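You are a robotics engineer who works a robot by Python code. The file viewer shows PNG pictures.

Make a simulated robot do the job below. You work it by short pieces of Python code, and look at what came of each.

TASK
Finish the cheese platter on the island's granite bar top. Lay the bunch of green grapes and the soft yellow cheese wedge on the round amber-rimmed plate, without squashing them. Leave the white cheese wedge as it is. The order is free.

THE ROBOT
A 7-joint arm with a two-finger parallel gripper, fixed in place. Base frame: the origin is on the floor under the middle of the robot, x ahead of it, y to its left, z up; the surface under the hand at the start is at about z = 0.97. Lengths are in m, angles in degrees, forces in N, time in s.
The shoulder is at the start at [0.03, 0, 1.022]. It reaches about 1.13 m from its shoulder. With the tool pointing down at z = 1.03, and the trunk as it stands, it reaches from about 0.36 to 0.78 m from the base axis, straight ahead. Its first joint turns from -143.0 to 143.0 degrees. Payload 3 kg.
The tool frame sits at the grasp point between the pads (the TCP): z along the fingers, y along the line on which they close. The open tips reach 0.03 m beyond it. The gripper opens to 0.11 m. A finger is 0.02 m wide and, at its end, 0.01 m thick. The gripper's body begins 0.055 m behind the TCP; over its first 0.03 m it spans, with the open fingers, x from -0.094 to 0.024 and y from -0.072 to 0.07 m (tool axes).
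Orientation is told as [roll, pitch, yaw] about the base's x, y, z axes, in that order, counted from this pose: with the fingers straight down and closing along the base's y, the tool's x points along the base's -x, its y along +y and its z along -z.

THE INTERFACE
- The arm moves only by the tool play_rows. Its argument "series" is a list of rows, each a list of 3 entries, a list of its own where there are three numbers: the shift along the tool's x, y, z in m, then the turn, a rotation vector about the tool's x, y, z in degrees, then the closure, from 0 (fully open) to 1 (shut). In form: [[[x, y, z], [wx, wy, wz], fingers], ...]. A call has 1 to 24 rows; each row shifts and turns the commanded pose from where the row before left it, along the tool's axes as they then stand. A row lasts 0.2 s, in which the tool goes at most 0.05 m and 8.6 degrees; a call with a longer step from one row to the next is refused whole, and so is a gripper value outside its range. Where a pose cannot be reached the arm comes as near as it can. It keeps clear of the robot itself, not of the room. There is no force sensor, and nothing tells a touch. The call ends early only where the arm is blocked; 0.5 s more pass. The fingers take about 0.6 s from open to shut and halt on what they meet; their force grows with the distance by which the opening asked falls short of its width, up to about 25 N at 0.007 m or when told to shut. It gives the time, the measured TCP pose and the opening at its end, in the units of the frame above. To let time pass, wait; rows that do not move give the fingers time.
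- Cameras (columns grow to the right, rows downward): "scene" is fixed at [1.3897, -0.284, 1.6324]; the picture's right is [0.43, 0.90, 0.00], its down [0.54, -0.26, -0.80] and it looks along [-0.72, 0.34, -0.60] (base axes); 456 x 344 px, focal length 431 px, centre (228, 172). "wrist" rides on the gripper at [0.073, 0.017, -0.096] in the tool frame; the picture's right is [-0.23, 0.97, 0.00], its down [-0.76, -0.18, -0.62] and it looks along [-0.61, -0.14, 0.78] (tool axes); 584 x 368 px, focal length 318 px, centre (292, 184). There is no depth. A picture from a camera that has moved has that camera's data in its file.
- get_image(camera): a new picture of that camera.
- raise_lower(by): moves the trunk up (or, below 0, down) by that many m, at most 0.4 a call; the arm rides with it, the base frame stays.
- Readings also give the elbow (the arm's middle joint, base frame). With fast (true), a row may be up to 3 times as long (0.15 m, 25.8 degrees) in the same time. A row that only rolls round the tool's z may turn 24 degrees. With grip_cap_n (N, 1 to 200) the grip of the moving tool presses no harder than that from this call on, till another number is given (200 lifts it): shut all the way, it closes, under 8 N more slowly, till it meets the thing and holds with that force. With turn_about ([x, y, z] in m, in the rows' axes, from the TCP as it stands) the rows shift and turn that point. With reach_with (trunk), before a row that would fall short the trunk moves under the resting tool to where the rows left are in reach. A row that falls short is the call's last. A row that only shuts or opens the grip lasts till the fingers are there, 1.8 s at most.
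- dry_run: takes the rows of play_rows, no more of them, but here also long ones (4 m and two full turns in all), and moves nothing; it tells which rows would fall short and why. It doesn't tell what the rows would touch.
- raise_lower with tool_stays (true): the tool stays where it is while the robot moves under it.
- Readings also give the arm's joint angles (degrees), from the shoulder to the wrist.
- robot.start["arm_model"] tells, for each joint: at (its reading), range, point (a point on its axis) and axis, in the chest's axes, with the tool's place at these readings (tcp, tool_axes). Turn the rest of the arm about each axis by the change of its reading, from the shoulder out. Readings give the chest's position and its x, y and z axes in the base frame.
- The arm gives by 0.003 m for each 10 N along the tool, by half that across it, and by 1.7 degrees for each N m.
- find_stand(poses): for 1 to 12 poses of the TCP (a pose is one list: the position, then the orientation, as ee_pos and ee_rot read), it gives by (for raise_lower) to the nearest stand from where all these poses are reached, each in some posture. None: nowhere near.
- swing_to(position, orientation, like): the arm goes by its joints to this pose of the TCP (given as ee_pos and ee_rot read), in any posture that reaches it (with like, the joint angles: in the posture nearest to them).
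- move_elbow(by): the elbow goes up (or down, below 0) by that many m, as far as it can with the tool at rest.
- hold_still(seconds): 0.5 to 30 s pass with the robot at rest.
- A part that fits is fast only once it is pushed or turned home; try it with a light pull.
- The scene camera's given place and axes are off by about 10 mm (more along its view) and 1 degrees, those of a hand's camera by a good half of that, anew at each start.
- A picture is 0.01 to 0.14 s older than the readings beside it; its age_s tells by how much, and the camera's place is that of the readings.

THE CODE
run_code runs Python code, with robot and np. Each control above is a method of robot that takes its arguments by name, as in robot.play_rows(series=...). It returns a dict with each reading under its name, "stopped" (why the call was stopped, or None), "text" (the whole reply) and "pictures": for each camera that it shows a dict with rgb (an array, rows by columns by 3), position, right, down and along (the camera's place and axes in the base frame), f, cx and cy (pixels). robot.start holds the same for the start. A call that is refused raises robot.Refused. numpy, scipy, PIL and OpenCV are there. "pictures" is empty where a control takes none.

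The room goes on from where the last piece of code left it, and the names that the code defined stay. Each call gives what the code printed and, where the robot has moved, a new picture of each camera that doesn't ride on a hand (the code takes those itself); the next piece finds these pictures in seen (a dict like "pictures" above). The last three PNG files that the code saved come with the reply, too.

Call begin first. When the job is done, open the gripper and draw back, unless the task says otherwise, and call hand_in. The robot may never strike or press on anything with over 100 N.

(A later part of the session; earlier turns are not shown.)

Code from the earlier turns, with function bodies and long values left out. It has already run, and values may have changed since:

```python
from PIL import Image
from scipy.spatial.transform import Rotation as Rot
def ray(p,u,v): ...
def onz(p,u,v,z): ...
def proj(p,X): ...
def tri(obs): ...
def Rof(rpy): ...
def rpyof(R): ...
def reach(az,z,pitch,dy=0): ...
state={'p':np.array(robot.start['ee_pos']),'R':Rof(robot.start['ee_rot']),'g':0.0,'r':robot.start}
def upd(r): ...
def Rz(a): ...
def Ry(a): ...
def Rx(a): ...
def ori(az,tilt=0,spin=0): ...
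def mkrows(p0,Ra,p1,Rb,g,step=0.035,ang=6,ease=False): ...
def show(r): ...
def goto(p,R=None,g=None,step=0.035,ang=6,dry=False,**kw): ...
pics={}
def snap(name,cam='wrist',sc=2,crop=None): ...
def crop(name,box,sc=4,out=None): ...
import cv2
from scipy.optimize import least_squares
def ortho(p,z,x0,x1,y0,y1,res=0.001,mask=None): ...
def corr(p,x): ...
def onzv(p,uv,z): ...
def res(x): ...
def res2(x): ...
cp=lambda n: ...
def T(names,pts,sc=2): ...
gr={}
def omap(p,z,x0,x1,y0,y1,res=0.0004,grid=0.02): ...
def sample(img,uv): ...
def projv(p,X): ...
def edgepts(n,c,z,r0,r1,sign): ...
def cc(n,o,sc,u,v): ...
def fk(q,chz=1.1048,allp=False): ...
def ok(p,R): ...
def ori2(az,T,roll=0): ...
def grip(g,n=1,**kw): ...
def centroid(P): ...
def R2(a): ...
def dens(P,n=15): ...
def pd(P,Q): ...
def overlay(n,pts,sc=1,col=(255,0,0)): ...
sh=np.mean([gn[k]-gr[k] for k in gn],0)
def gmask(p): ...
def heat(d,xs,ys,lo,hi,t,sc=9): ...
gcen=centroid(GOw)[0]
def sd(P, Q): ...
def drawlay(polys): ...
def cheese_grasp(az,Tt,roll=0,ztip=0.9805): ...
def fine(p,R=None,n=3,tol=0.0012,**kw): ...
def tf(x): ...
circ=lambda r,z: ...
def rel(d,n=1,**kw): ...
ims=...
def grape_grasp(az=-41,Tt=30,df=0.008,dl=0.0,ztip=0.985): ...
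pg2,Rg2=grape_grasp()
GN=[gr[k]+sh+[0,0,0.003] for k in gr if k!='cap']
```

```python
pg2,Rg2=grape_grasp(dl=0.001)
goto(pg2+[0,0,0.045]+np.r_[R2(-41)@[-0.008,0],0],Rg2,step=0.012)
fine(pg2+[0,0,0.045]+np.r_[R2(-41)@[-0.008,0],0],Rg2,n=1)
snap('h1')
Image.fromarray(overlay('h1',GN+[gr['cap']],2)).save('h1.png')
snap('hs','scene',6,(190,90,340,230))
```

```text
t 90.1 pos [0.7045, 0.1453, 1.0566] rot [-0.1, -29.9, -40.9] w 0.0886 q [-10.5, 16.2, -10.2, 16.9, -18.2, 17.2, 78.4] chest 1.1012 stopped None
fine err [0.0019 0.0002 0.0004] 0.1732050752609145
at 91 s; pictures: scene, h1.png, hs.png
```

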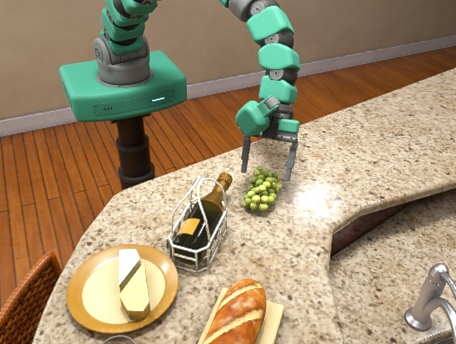

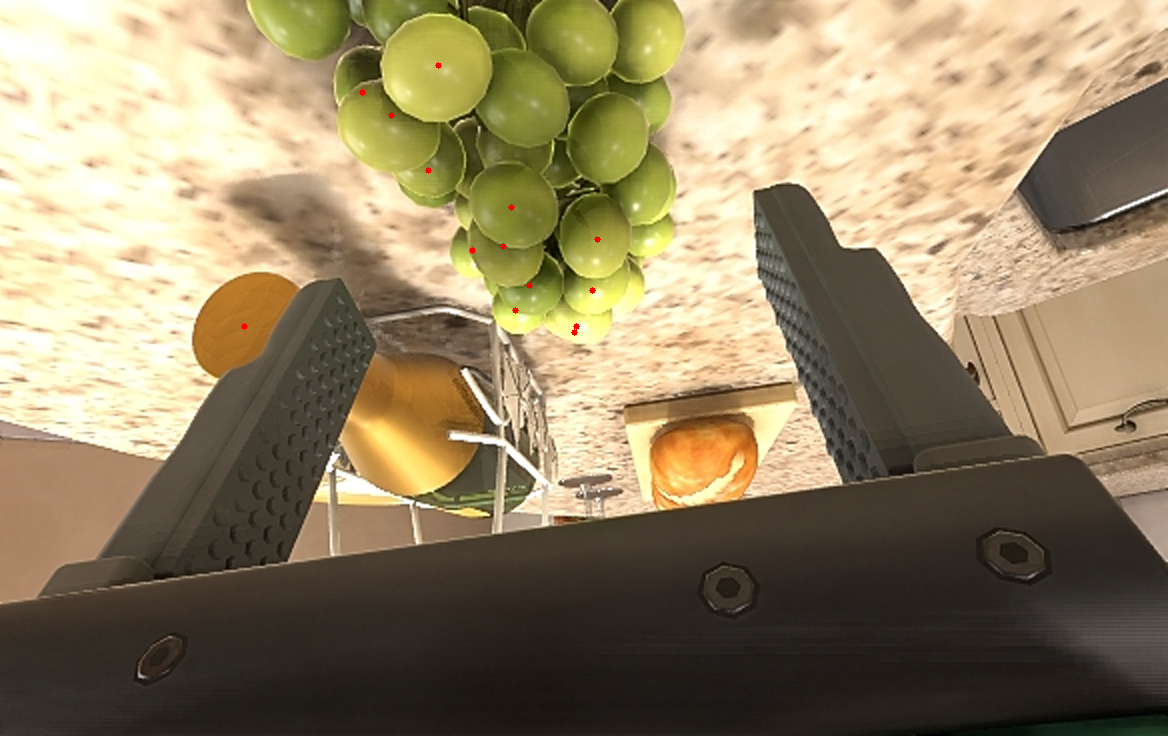

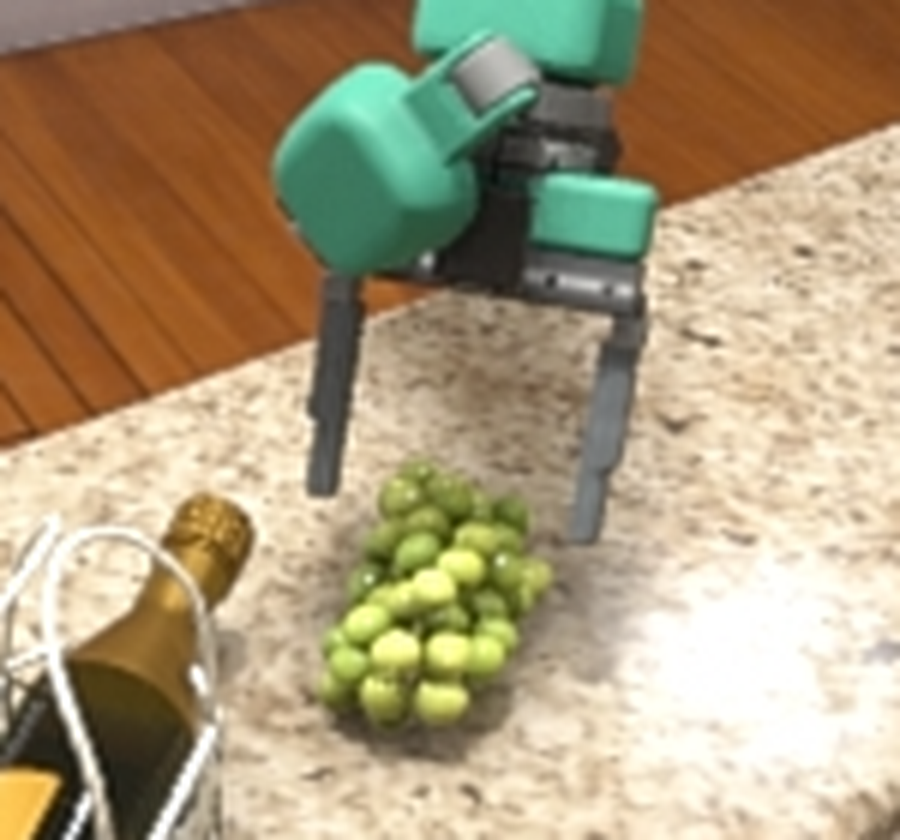

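```python
goto(pg2,Rg2,step=0.007)
fine(pg2,Rg2,n=1)
snap('h2')
snap('hs','scene',6,(190,90,340,230))
```

```text
t 92.6 pos [0.7101, 0.1423, 1.0118] rot [0.0, -30.0, -40.9] w 0.0886 q [-8.7, 17.5, -11.5, 17.0, -19.0, 15.9, 81.3] chest 1.1012 stopped None
fine err [0.0014 0.0012 0.0004] 0.4999996344584987
at 93 s; pictures: scene, h2.png, hs.png
```

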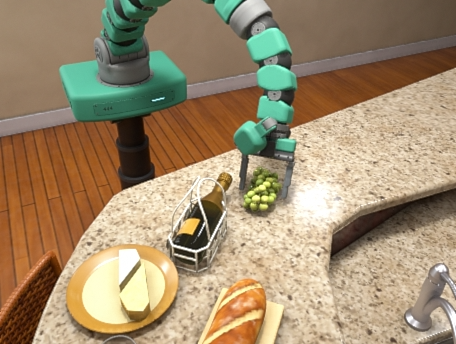

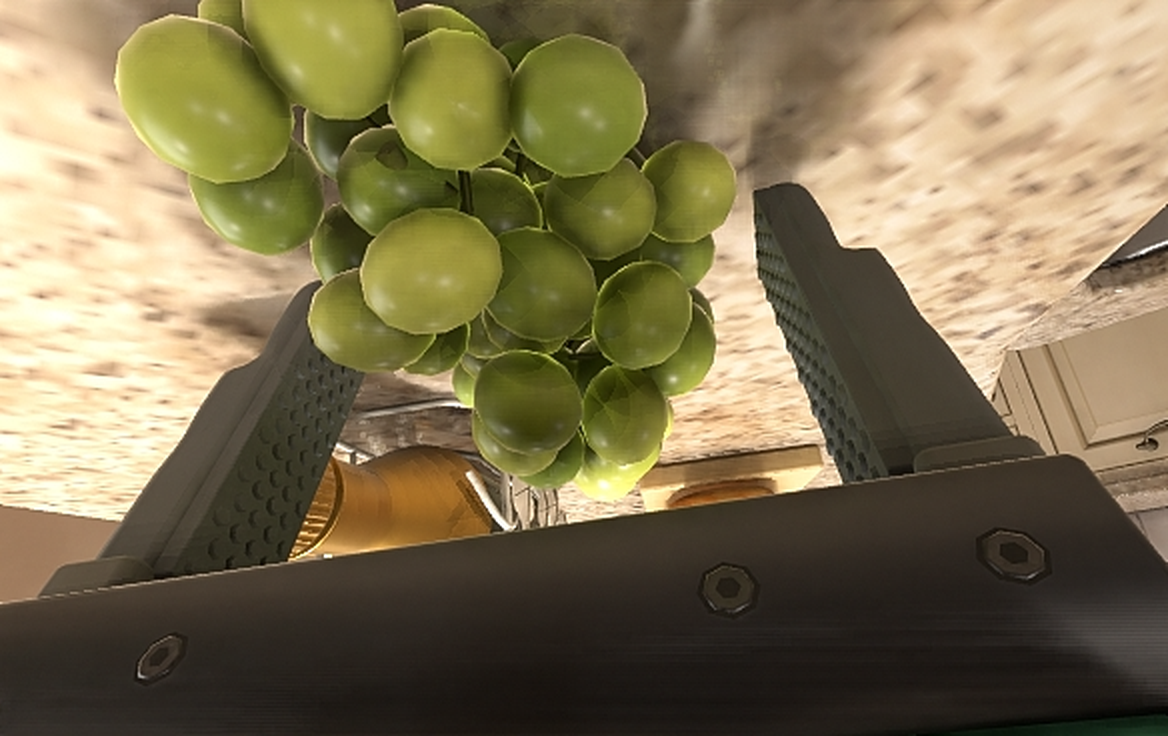

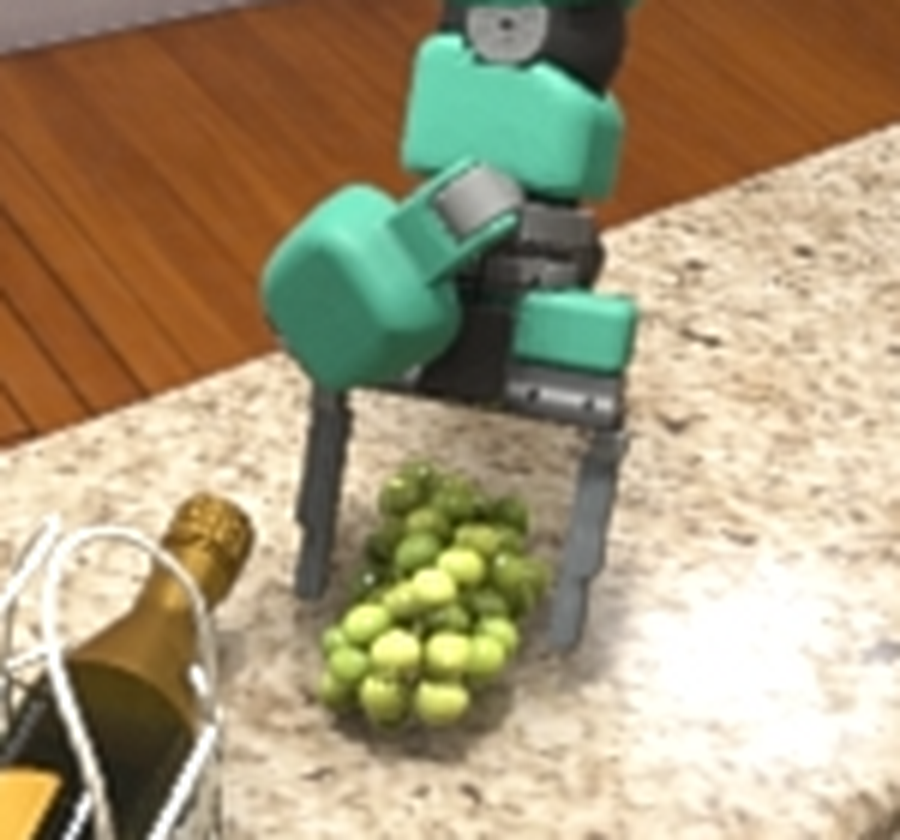

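```python
grip(0.3,grip_cap_n=3.5)
grip(1.0,grip_cap_n=3.5)
r=robot.hold_still(seconds=0.8);upd(r);show(r)
snap('h3')
snap('hs','scene',6,(190,90,340,230))
```

```text
t 94.0 pos [0.713, 0.1437, 1.0114] rot [-0.2, -29.7, -41.3] w 0.0786 q [-8.6, 17.6, -11.5, 16.8, -19.0, 16.3, 81.5] chest 1.1012 stopped None
t 95.5 pos [0.713, 0.1434, 1.0114] rot [-0.2, -30.0, -41.3] w 0.0686 q [-8.5, 17.6, -11.7, 16.8, -19.1, 16.2, 81.8] chest 1.1012 stopped None
t 96.3 pos [0.7129, 0.1435, 1.0114] rot [-0.2, -30.0, -41.3] w 0.0685 q [-8.5, 17.6, -11.8, 16.8, -19.1, 16.2, 81.8] chest 1.1012 stopped None
at 96 s; pictures: scene, h3.png, hs.png
```

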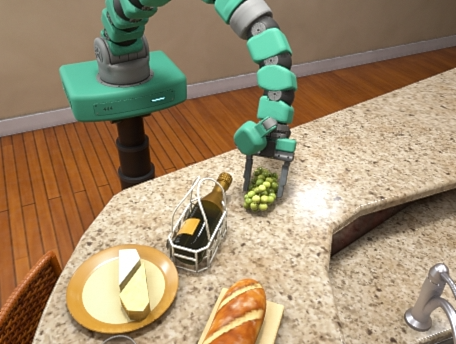

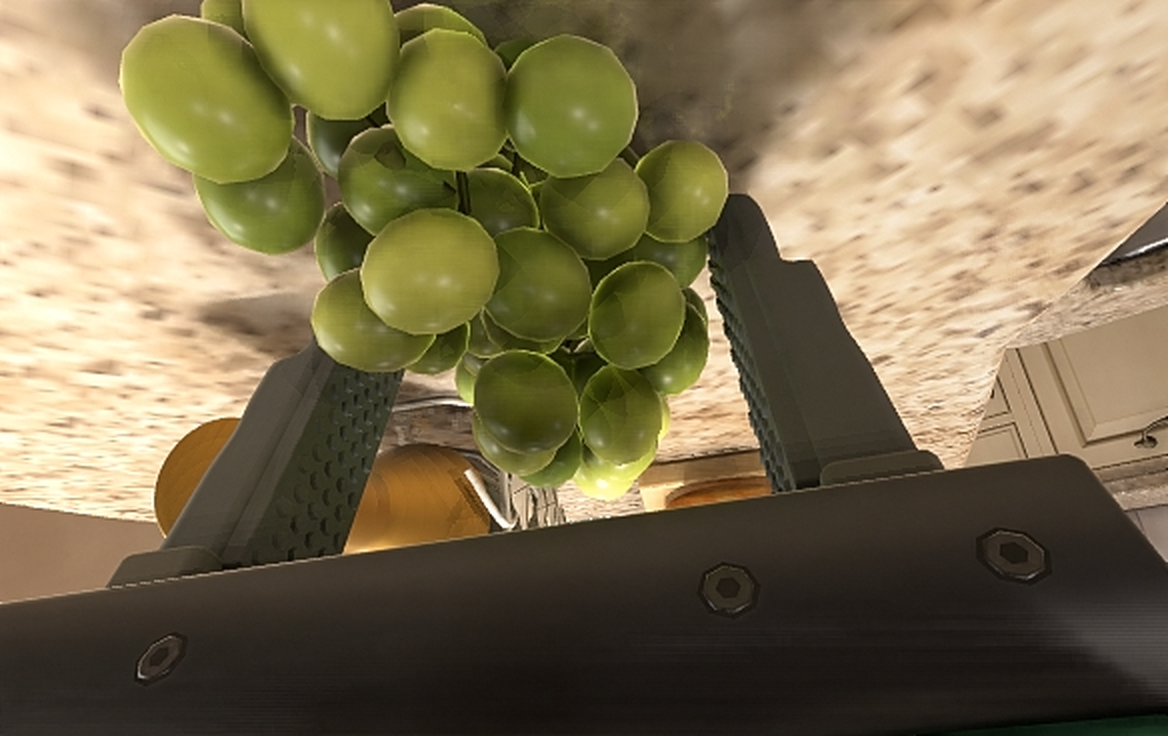

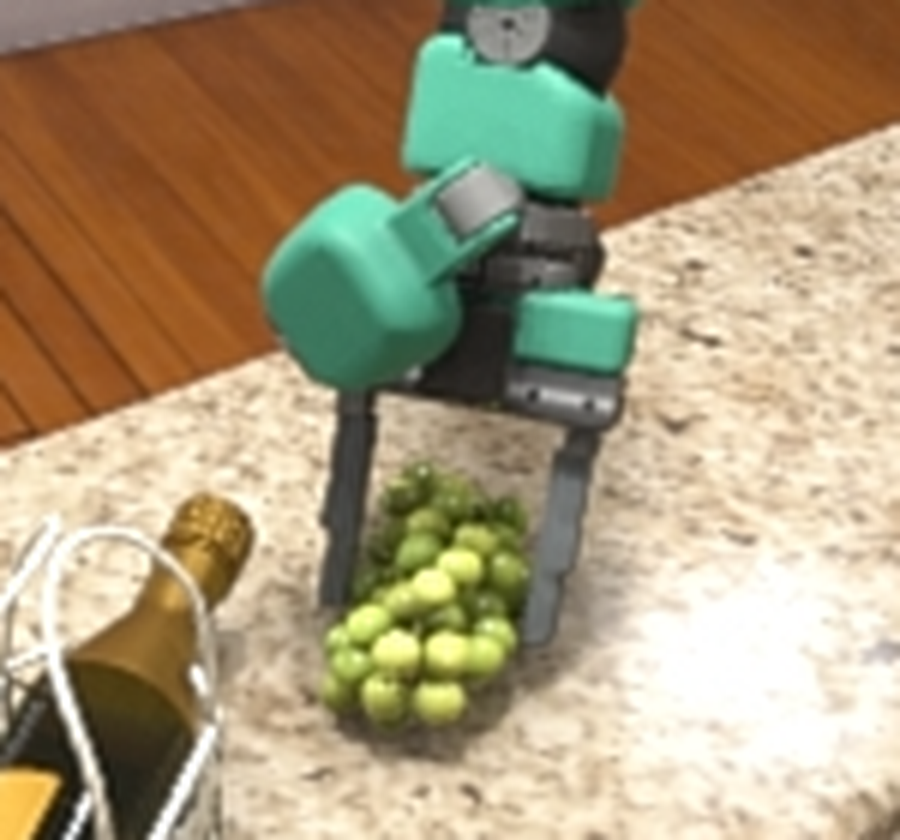

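```python
p_g2=state['p'].copy();R_g2=state['R'].copy()
rel([0,0,0.02],6)
snap('h4')
r=robot.hold_still(seconds=1.5);upd(r);show(r)
snap('h5')
snap('hs','scene',6,(190,90,340,230))
```

```text
t 98.2 pos [0.7114, 0.1433, 1.0316] rot [-0.3, -29.9, -41.1] w 0.0607 q [-9.1, 17.1, -11.1, 16.6, -18.6, 16.9, 80.0] chest 1.1012 stopped None
t 99.7 pos [0.7116, 0.1437, 1.0313] rot [-0.4, -30.1, -41.2] w 0.0598 q [-9.0, 17.1, -11.2, 16.6, -18.6, 17.0, 80.1] chest 1.1012 stopped None
at 100 s; pictures: scene, h4.png, h5.png, hs.png
```

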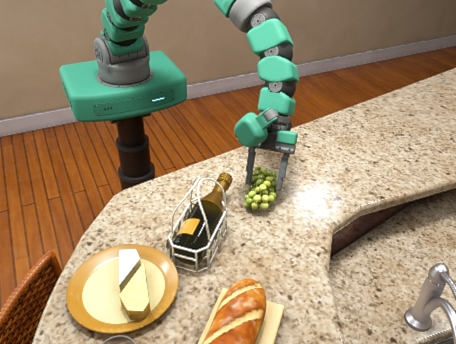

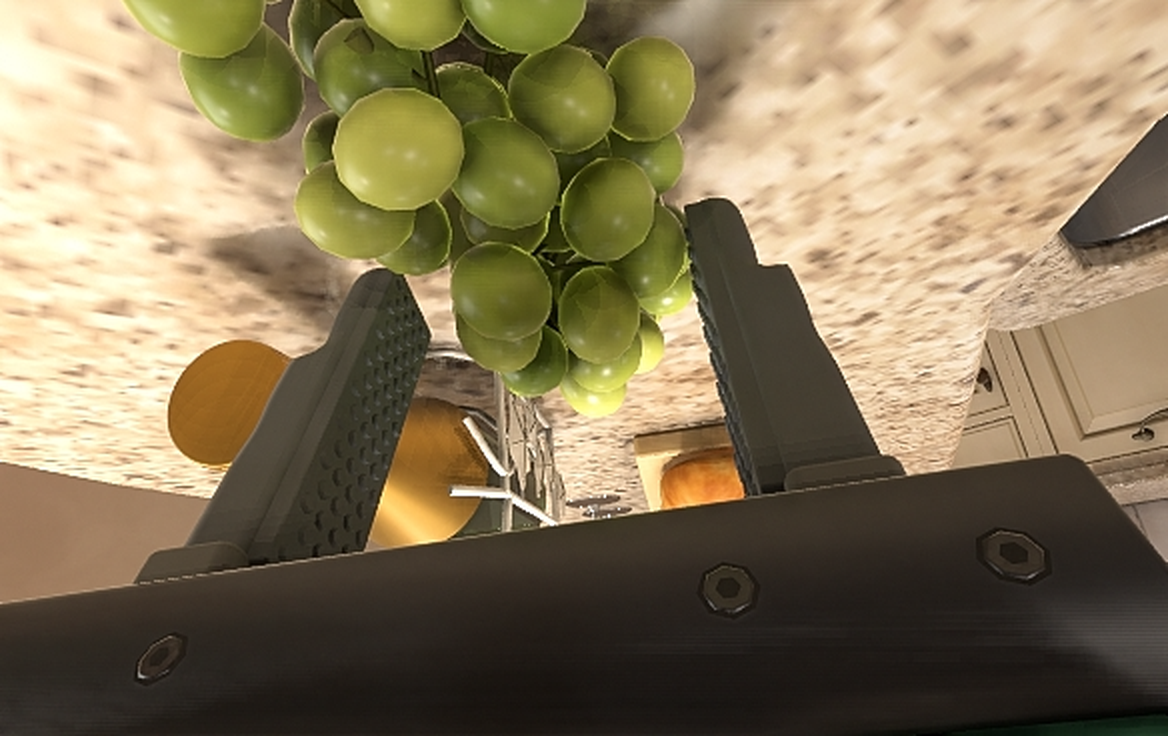

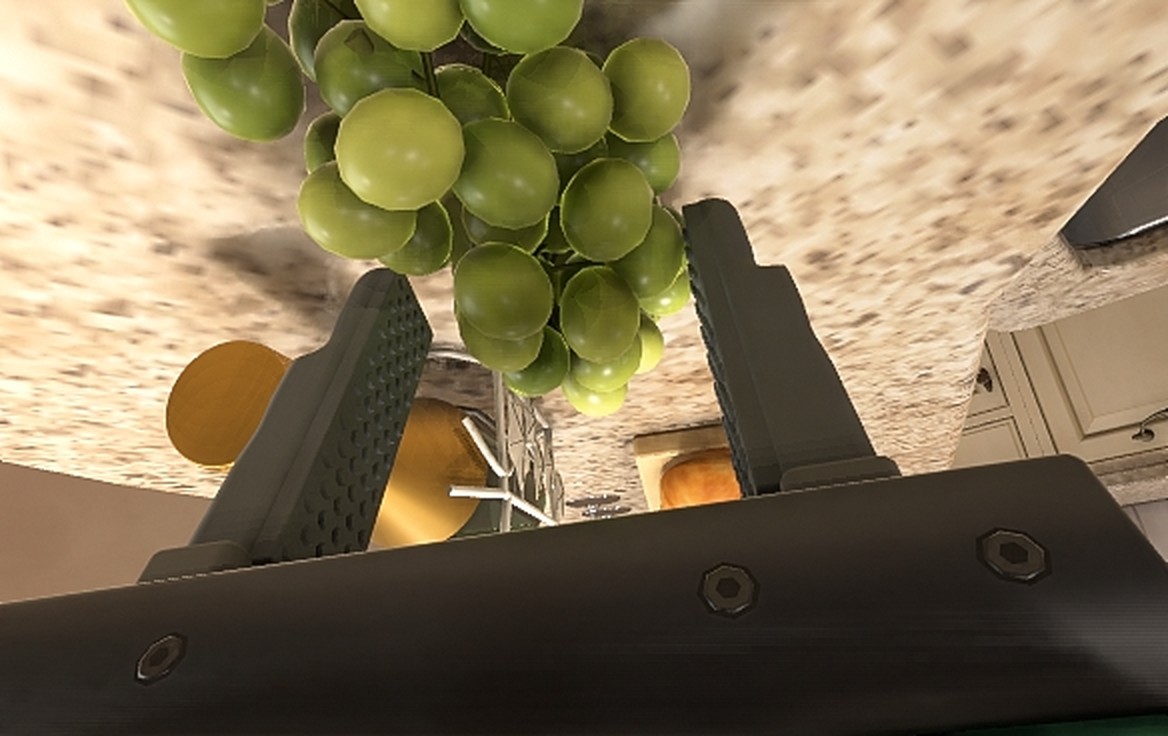

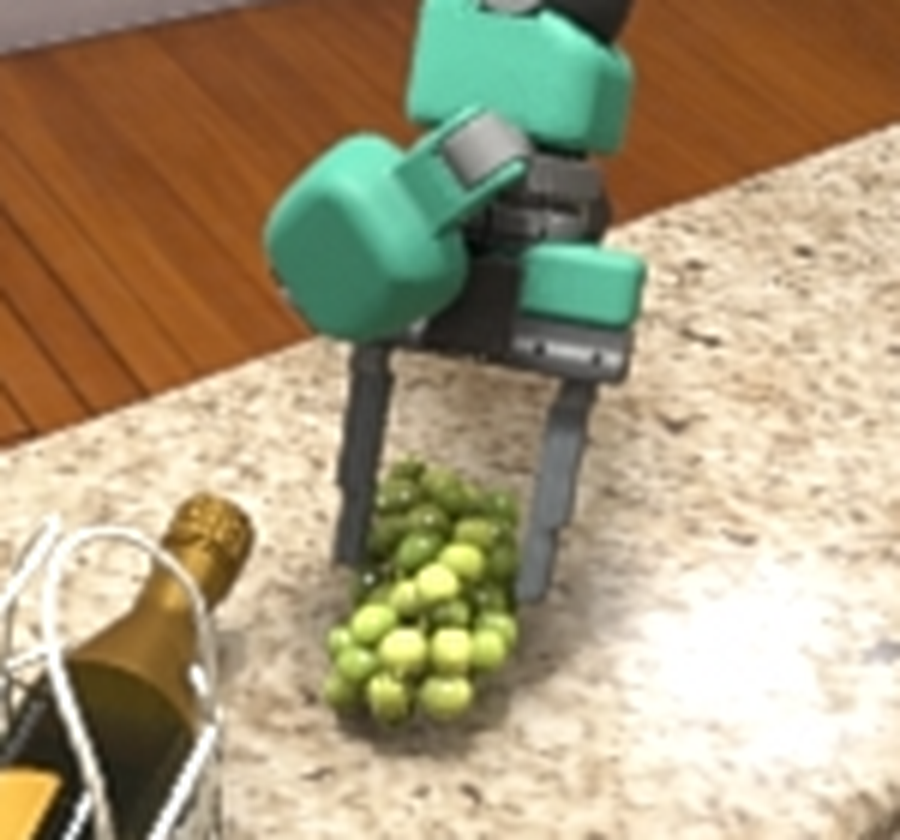

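```python
grip(0.2)
snap('h6')
r=robot.hold_still(seconds=2);upd(r);show(r)
snap('h7')
ims=[cv2.resize(pics[n]['rgb'][0:230,40:400],None,fx=2,fy=2,interpolation=cv2.INTER_CUBIC) for n in ('h4','h5','h6','h7')]
Image.fromarray(np.vstack([np.hstack(ims[:2]),np.hstack(ims[2:])])).save('cmp.png')
```

```text
t 100.6 pos [0.7106, 0.1432, 1.0302] rot [0.1, -29.8, -41.4] w 0.0878 q [-9.0, 17.1, -11.1, 16.7, -18.5, 16.7, 80.1] chest 1.1012 stopped None
t 102.6 pos [0.7106, 0.1433, 1.0303] rot [0.1, -29.8, -41.4] w 0.0878 q [-9.0, 17.1, -11.1, 16.7, -18.4, 16.7, 80.1] chest 1.1012 stopped None
at 103 s; pictures: scene, h6.png, h7.png, cmp.png
```

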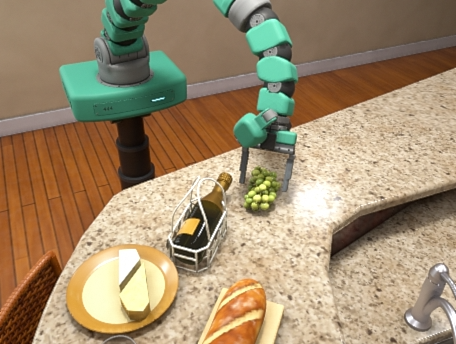

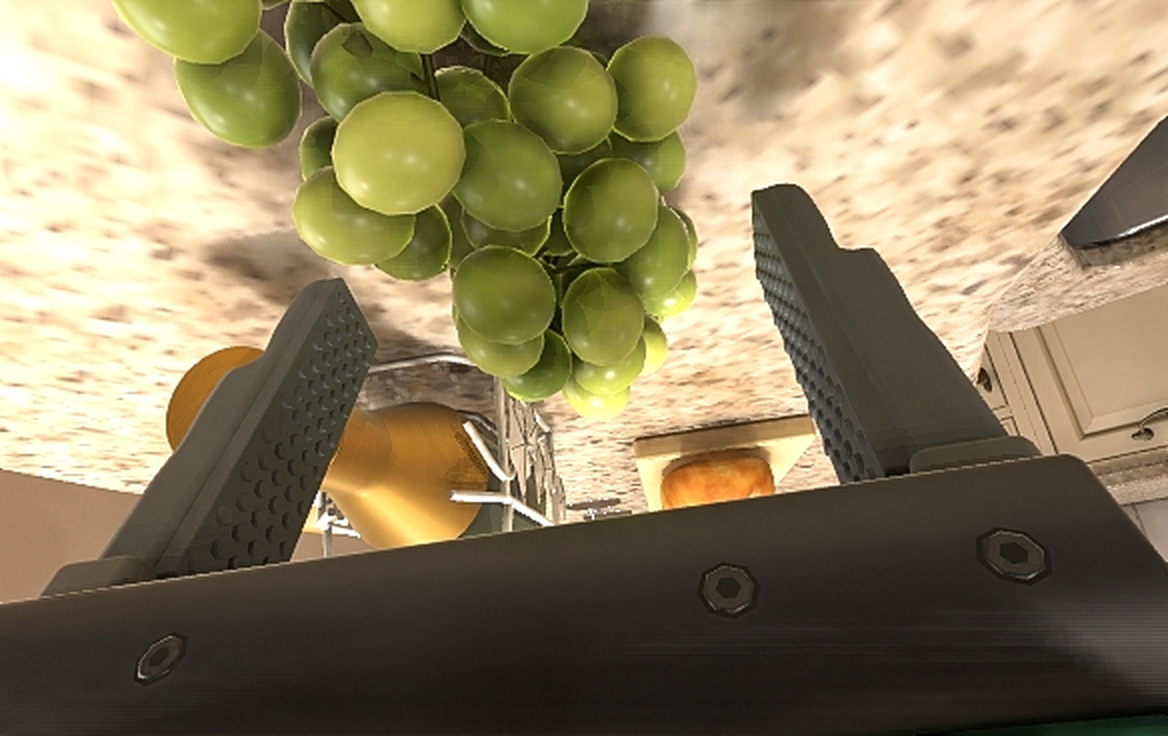

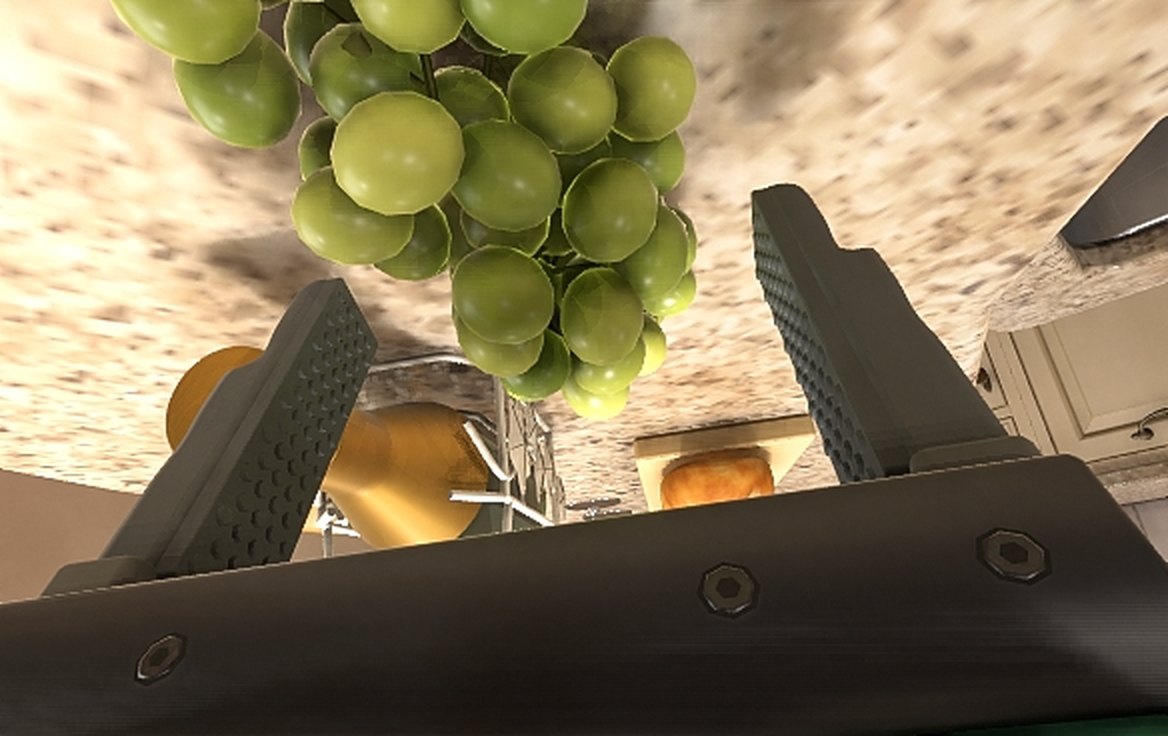

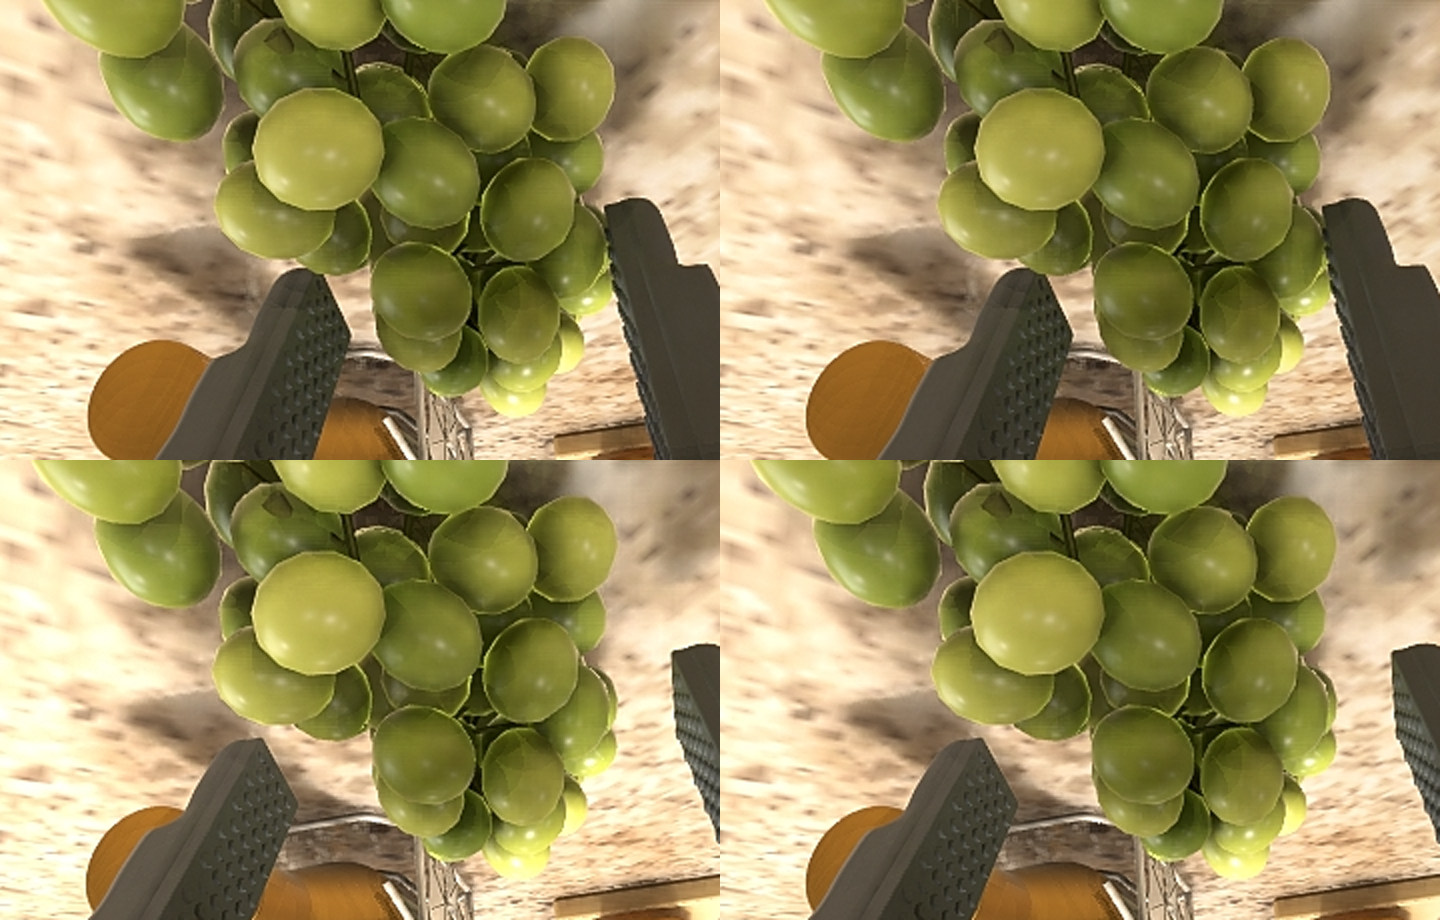

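```python
B={}
for k,pts in dict(
 a=dict(g7=(533,96),g8=(389,238),h0=(517,46),h1=(437,68),h2=(431,270)),
 b=dict(g7=(567,126),g8=(427,262),h0=(567,68),h1=(523,98),h2=(540,284)),
 c=dict(g7=(595,114),g8=(459,246),h0=(599,29),h1=(571,40),h2=(600,208)),
 d=dict(g7=(630,124),g8=(499,253),h0=(647,26),h1=(646,38),h2=(688,190)),
 e=dict(g7=(606,158),g8=(469,291),h0=(621,94),h1=(607,138),h2=(642,314)),
 f=dict(g7=(553,172),g8=(412,309),h0=(560,140),h1=(513,205),h2=(528,402)),
 g=dict(g7=(591,211),g8=(457,342),h0=(612,165),h1=(595,235),h2=(625,414)),
 h=dict(g7=(476,69),g8=(337,208),h1=(299,8),h2=(257,197)),
 i=dict(g7=(500,125),g8=(361,264),h0=(481,86),h1=(390,126),h2=(370,320))).items():
    B[k],e=T(list(pts),list(pts.values()));print(k,B[k],np.r_[(B[k][:2]-gcen)@R2(-41)],np.abs(e).max())
def fitpose(n,ob):
    X=np.array([B[k] for k in ob]);uv=np.array(list(ob.values()))/2;c=np.r_[gcen,1.0]
    f=lambda x:(projv(cp(n),(X-c)@Rot.from_rotvec(x[3:]).as_matrix().T+c+x[:3])-uv).ravel()
    s=least_squares(f,np.zeros(6),x_scale=0.01);print(n,'shift',s.x[:3],'rot(f,l,z)',np.degrees(s.x[3:]@Rz(-41)),'rms',s.fun.std());return s.x
fitpose('h2',dict(a=(431,270),b=(540,284),c=(600,208),d=(688,190),e=(642,314),f=(528,402),g=(625,414),h=(257,197),i=(370,320)))
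xg=fitpose('h7',dict(a=(397,153),b=(506,176),c=(562,100),d=(651,89),e=(610,209),f=(503,295),g=(603,316),h=(237,90),i=(352,215)))
```

```text
a [0.6813 0.1606 1.0097] [-0.0416 -0.005 ] 5.0
b [0.6987 0.1607 1.0076] [-0.0285  0.0066] 3.5
c [0.7059 0.1689 0.9962] [-0.0284  0.0175] 4.0
d [0.721  0.1749 0.9913] [-0.021   0.0319] 4.5
e [0.7184 0.1623 1.009 ] [-0.0147  0.0206] 3.8
f [0.7038 0.1476 1.0217] [-0.016  0.   ] 3.7
g [0.7266 0.1458 1.0207] [0.0023 0.0136] 3.1
h [0.6608 0.1498 0.998 ] [-0.05   -0.0265] 2.8
i [0.6795 0.1436 1.0101] [-0.0318 -0.019 ] 5.3
h2 shift [-0.0006 -0.0011 -0.0003] rot(f,l,z) [ 0.0649 -0.7047  0.3392] rms 0.512101672565863
h7 shift [-0.0002 -0.0004 -0.0006] rot(f,l,z) [-0.0354 -1.0087  3.5463] rms 0.45307234494648574
at 103 s; pictures: none, as the robot has not moved
```

```python
pg2,Rg2=grape_grasp(az=-38,df=0.0135,dl=0.001,ztip=0.9825)
goto(pg2,Rg2,step=0.005)
fine(pg2,Rg2,n=1)
snap('i0')
grip(0.3,grip_cap_n=4)
grip(1.0,grip_cap_n=4)
grip(1.0,n=3,grip_cap_n=5.5)
snap('i1')
p_g2=state['p'].copy();R_g2=state['R'].copy()
rel([0,0,0.008],5)
snap('i2')
```

```text
t 104.0 pos [0.7141, 0.1367, 1.0085] rot [-0.1, -30.1, -37.8] w 0.0878 q [-8.1, 17.5, -11.5, 17.4, -19.5, 15.0, 78.7] chest 1.1012 stopped None
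fine err [0.0013 0.0008 0.0002] 0.17320507526091672
t 105.8 pos [0.7164, 0.1397, 1.0084] rot [-0.1, -30.1, -37.9] w 0.0787 q [-8.1, 17.6, -11.4, 17.1, -19.4, 15.2, 78.5] chest 1.1012 stopped None
t 107.8 pos [0.7166, 0.1395, 1.0085] rot [-0.1, -29.8, -38.1] w 0.0663 q [-8.2, 17.6, -11.2, 17.0, -19.3, 15.3, 78.2] chest 1.1012 stopped None
t 108.5 pos [0.7162, 0.1392, 1.0085] rot [-0.2, -30.0, -38.0] w 0.0661 q [-8.1, 17.6, -11.4, 17.1, -19.4, 15.2, 78.4] chest 1.1012 stopped None
t 110.1 pos [0.7175, 0.138, 1.0163] rot [-0.1, -30.0, -38.0] w 0.0661 q [-8.3, 17.4, -11.2, 17.0, -19.2, 15.5, 77.8] chest 1.1012 stopped None
at 110 s; pictures: scene, i0.png, i1.png, i2.png
```

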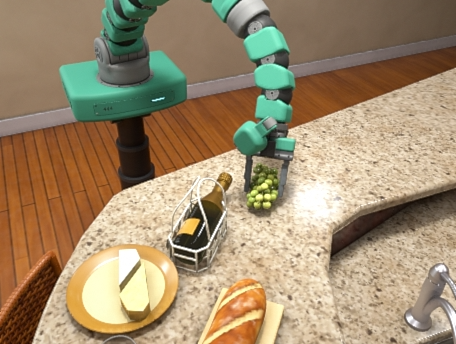

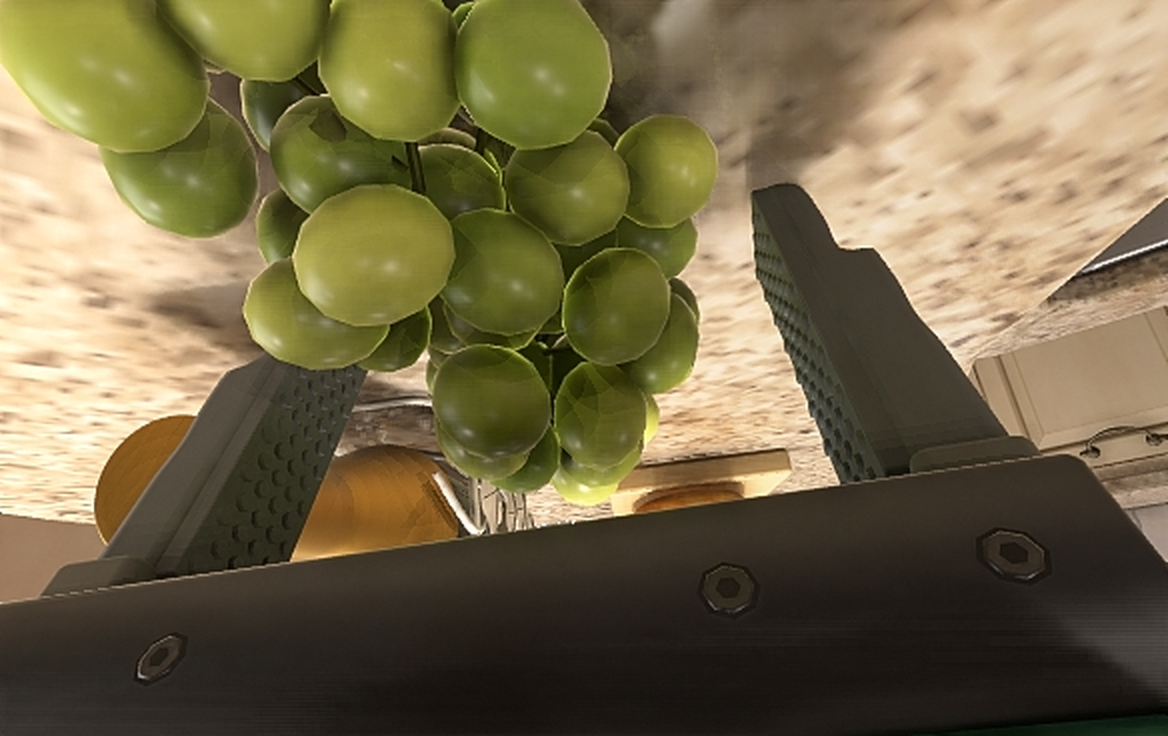

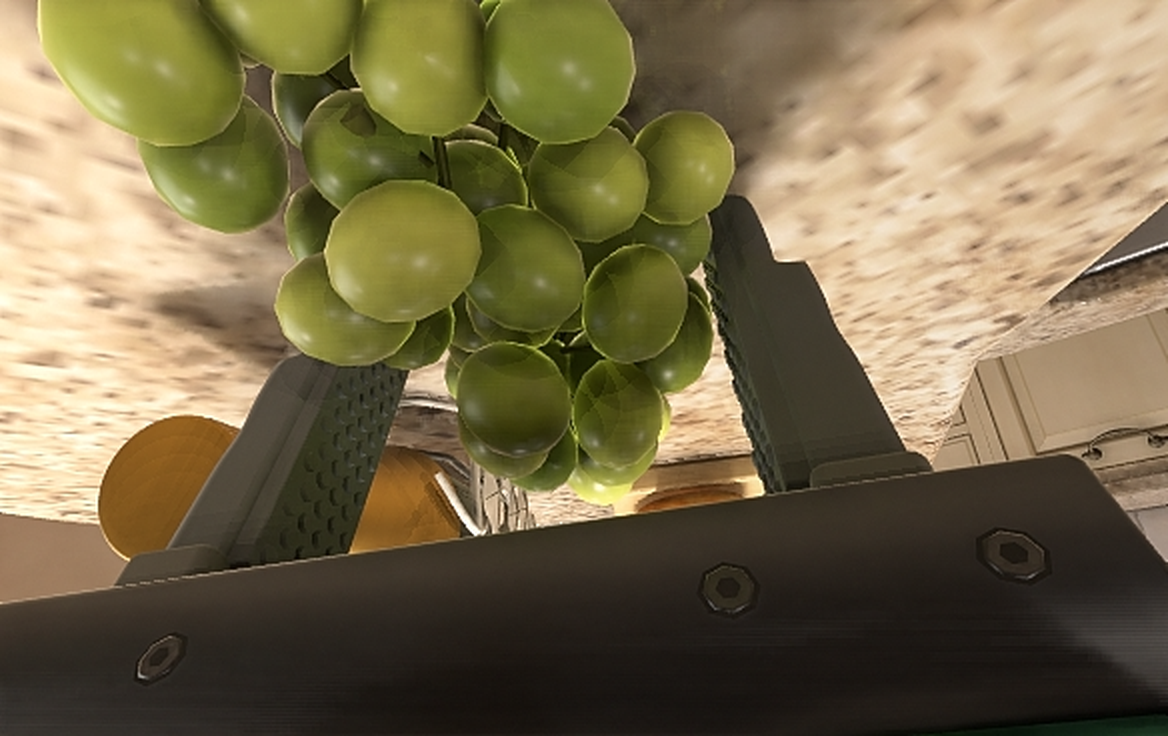

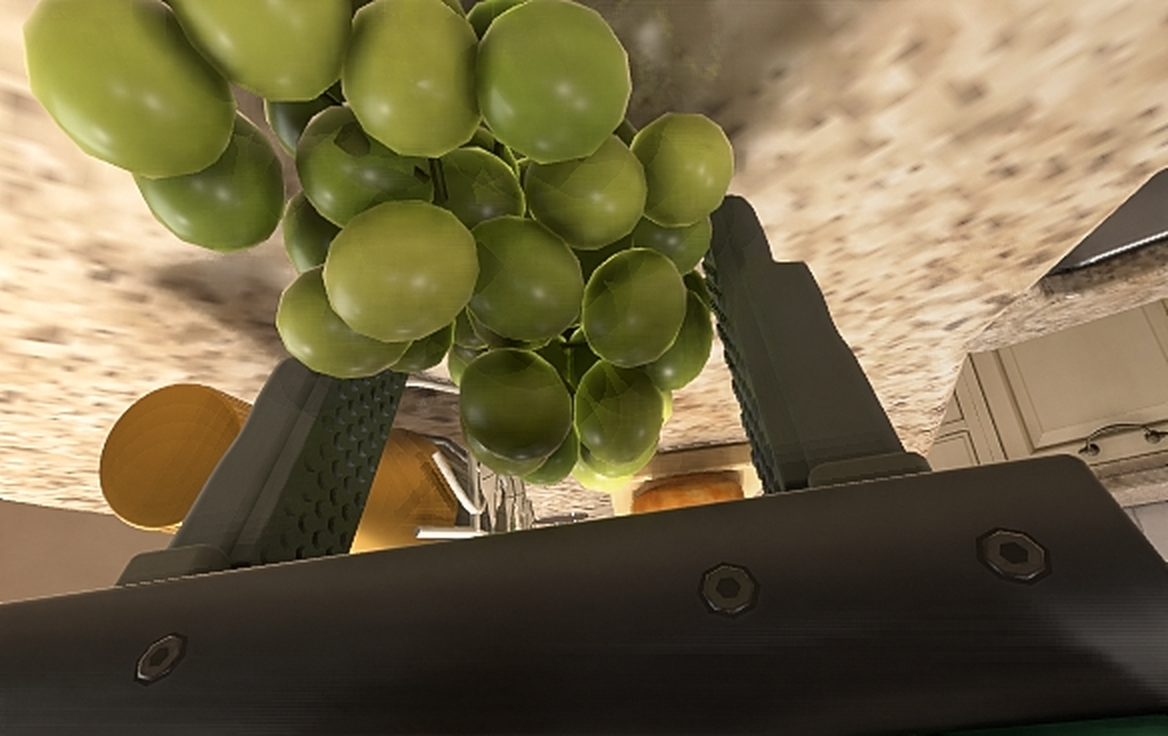

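```python
rel([0,0,0.012],5)
snap('i3')
r=robot.hold_still(seconds=1.0);upd(r);show(r)
snap('i4')
snap('hs','scene',6,(190,90,340,230))
```

```text
t 111.5 pos [0.7177, 0.1406, 1.0291] rot [0.0, -30.1, -38.1] w 0.0661 q [-8.7, 17.1, -10.9, 16.9, -18.8, 15.9, 76.9] chest 1.1012 stopped None
t 112.5 pos [0.7177, 0.1407, 1.0291] rot [0.0, -30.1, -38.1] w 0.0661 q [-8.7, 17.1, -10.9, 16.9, -18.8, 15.9, 76.9] chest 1.1012 stopped None
at 113 s; pictures: scene, i3.png, i4.png, hs.png
```

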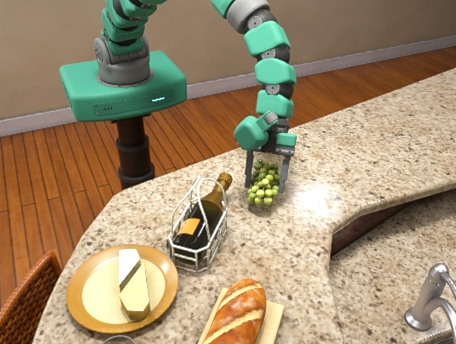

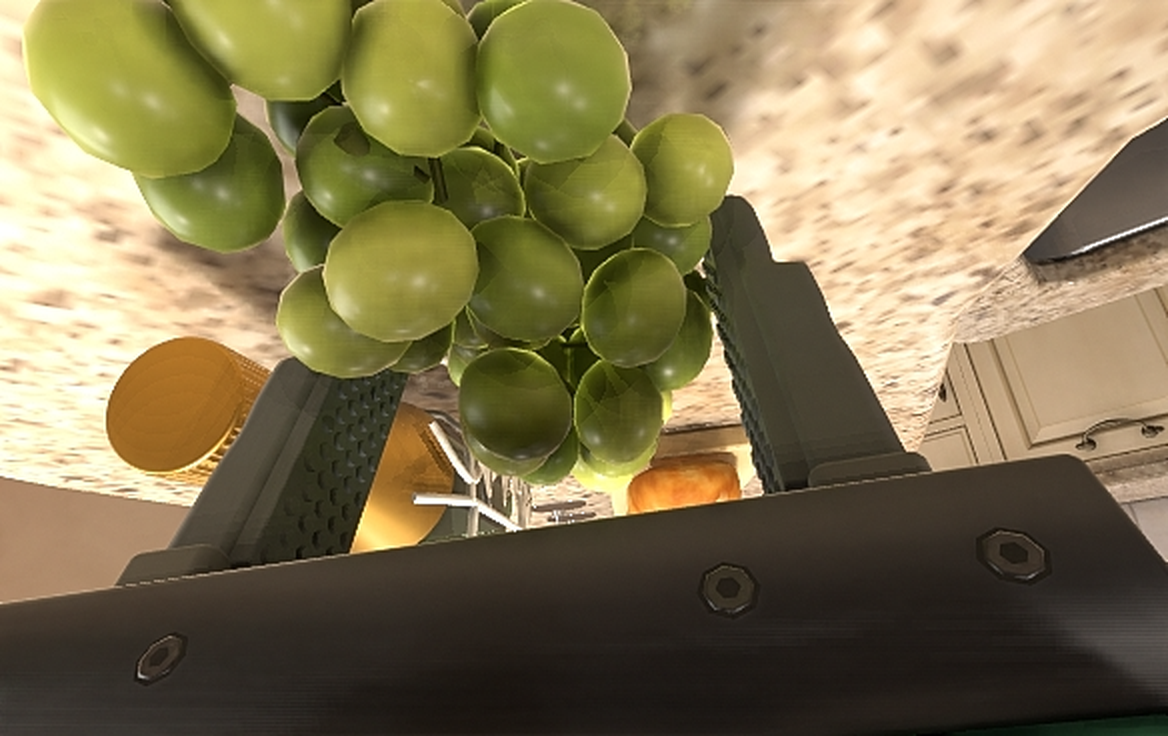

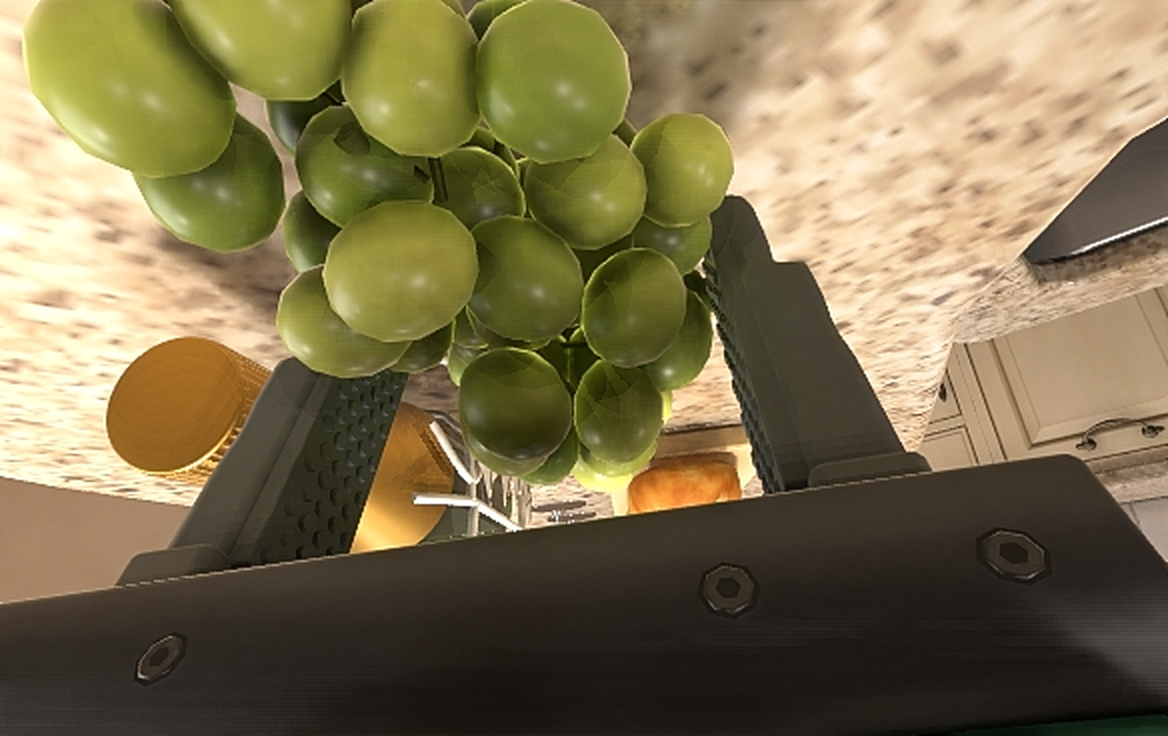

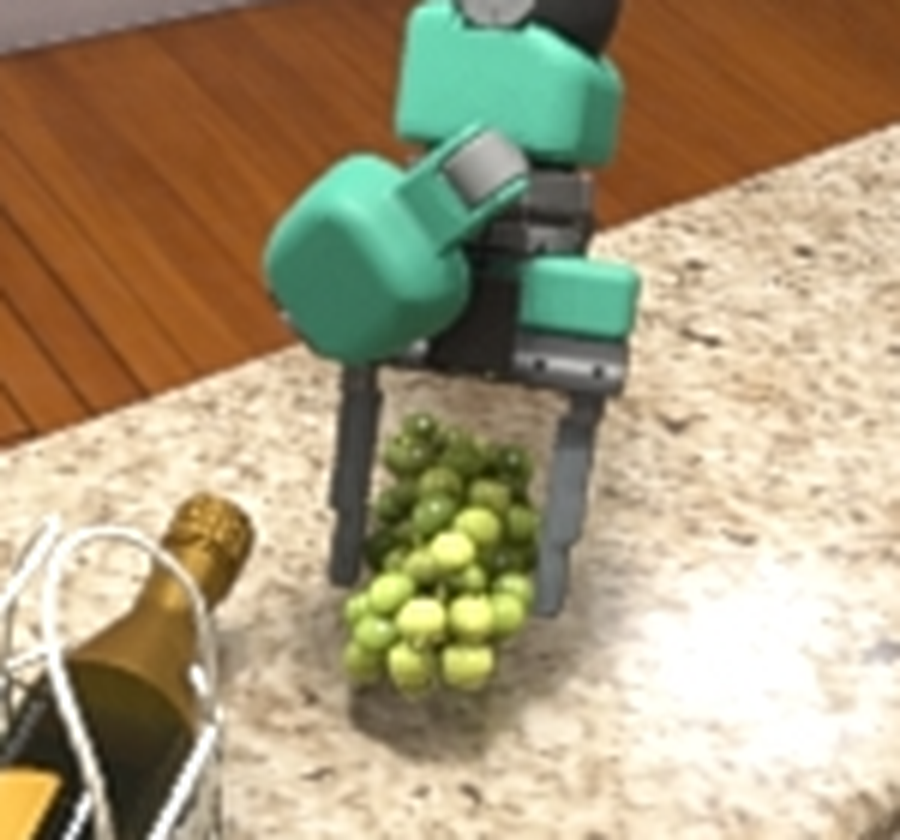

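```python
xh=fitpose('i4',dict(a=(400,270),b=(523,279),c=(584,192),d=(682,169),e=(634,307),f=(516,404),g=(620,412),h=(210,180),i=(345,320)))
p_h=state['p'].copy();R_h=state['R'].copy()
def smooth(p,R,n=None,vmax=0.02):
    p=np.array(p,float);p0=state['p'];Ra=state['R'];rv=Rot.from_matrix(Ra.T@R).as_rotvec()
    n=n or int(np.clip(np.ceil(max(np.linalg.norm(p-p0)/vmax,np.degrees(np.linalg.norm(rv))/3)*1.5),4,24))
    t=np.linspace(0,1,n+1);s=3*t**2-2*t**3;rows=[];Rc=Ra
    for ds in np.diff(s):
        rows.append([list(map(float,Rc.T@(p-p0)*ds)),list(map(float,np.degrees(rv)*ds)),float(state['g'])]);Rc=Rc@Rot.from_rotvec(rv*ds).as_matrix()
    r=robot.play_rows(series=rows);upd(r);show(r)
    if r['stopped']: print(r['text'])
    return r
smooth([0.705,0.15,1.10],ori(-35,30),vmax=0.012)
smooth([0.69,0.12,1.18],ori(-25,30),vmax=0.015)
snap('i5')
```

```text
i4 shift [0.0039 0.0019 0.0177] rot(f,l,z) [0.0606 0.9674 4.643 ] rms 1.2951701557737563
t 115.5 pos [0.7034, 0.1499, 1.0988] rot [-0.1, -29.9, -35.2] w 0.0661 q [-11.5, 14.7, -9.0, 17.1, -16.7, 17.5, 69.9] chest 1.1012 stopped None
t 117.6 pos [0.6895, 0.1202, 1.1813] rot [0.2, -29.8, -25.2] w 0.0661 q [-15.2, 11.3, -2.5, 18.5, -20.5, 17.2, 53.9] chest 1.101 stopped None
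at 118 s; pictures: scene, i5.png
```

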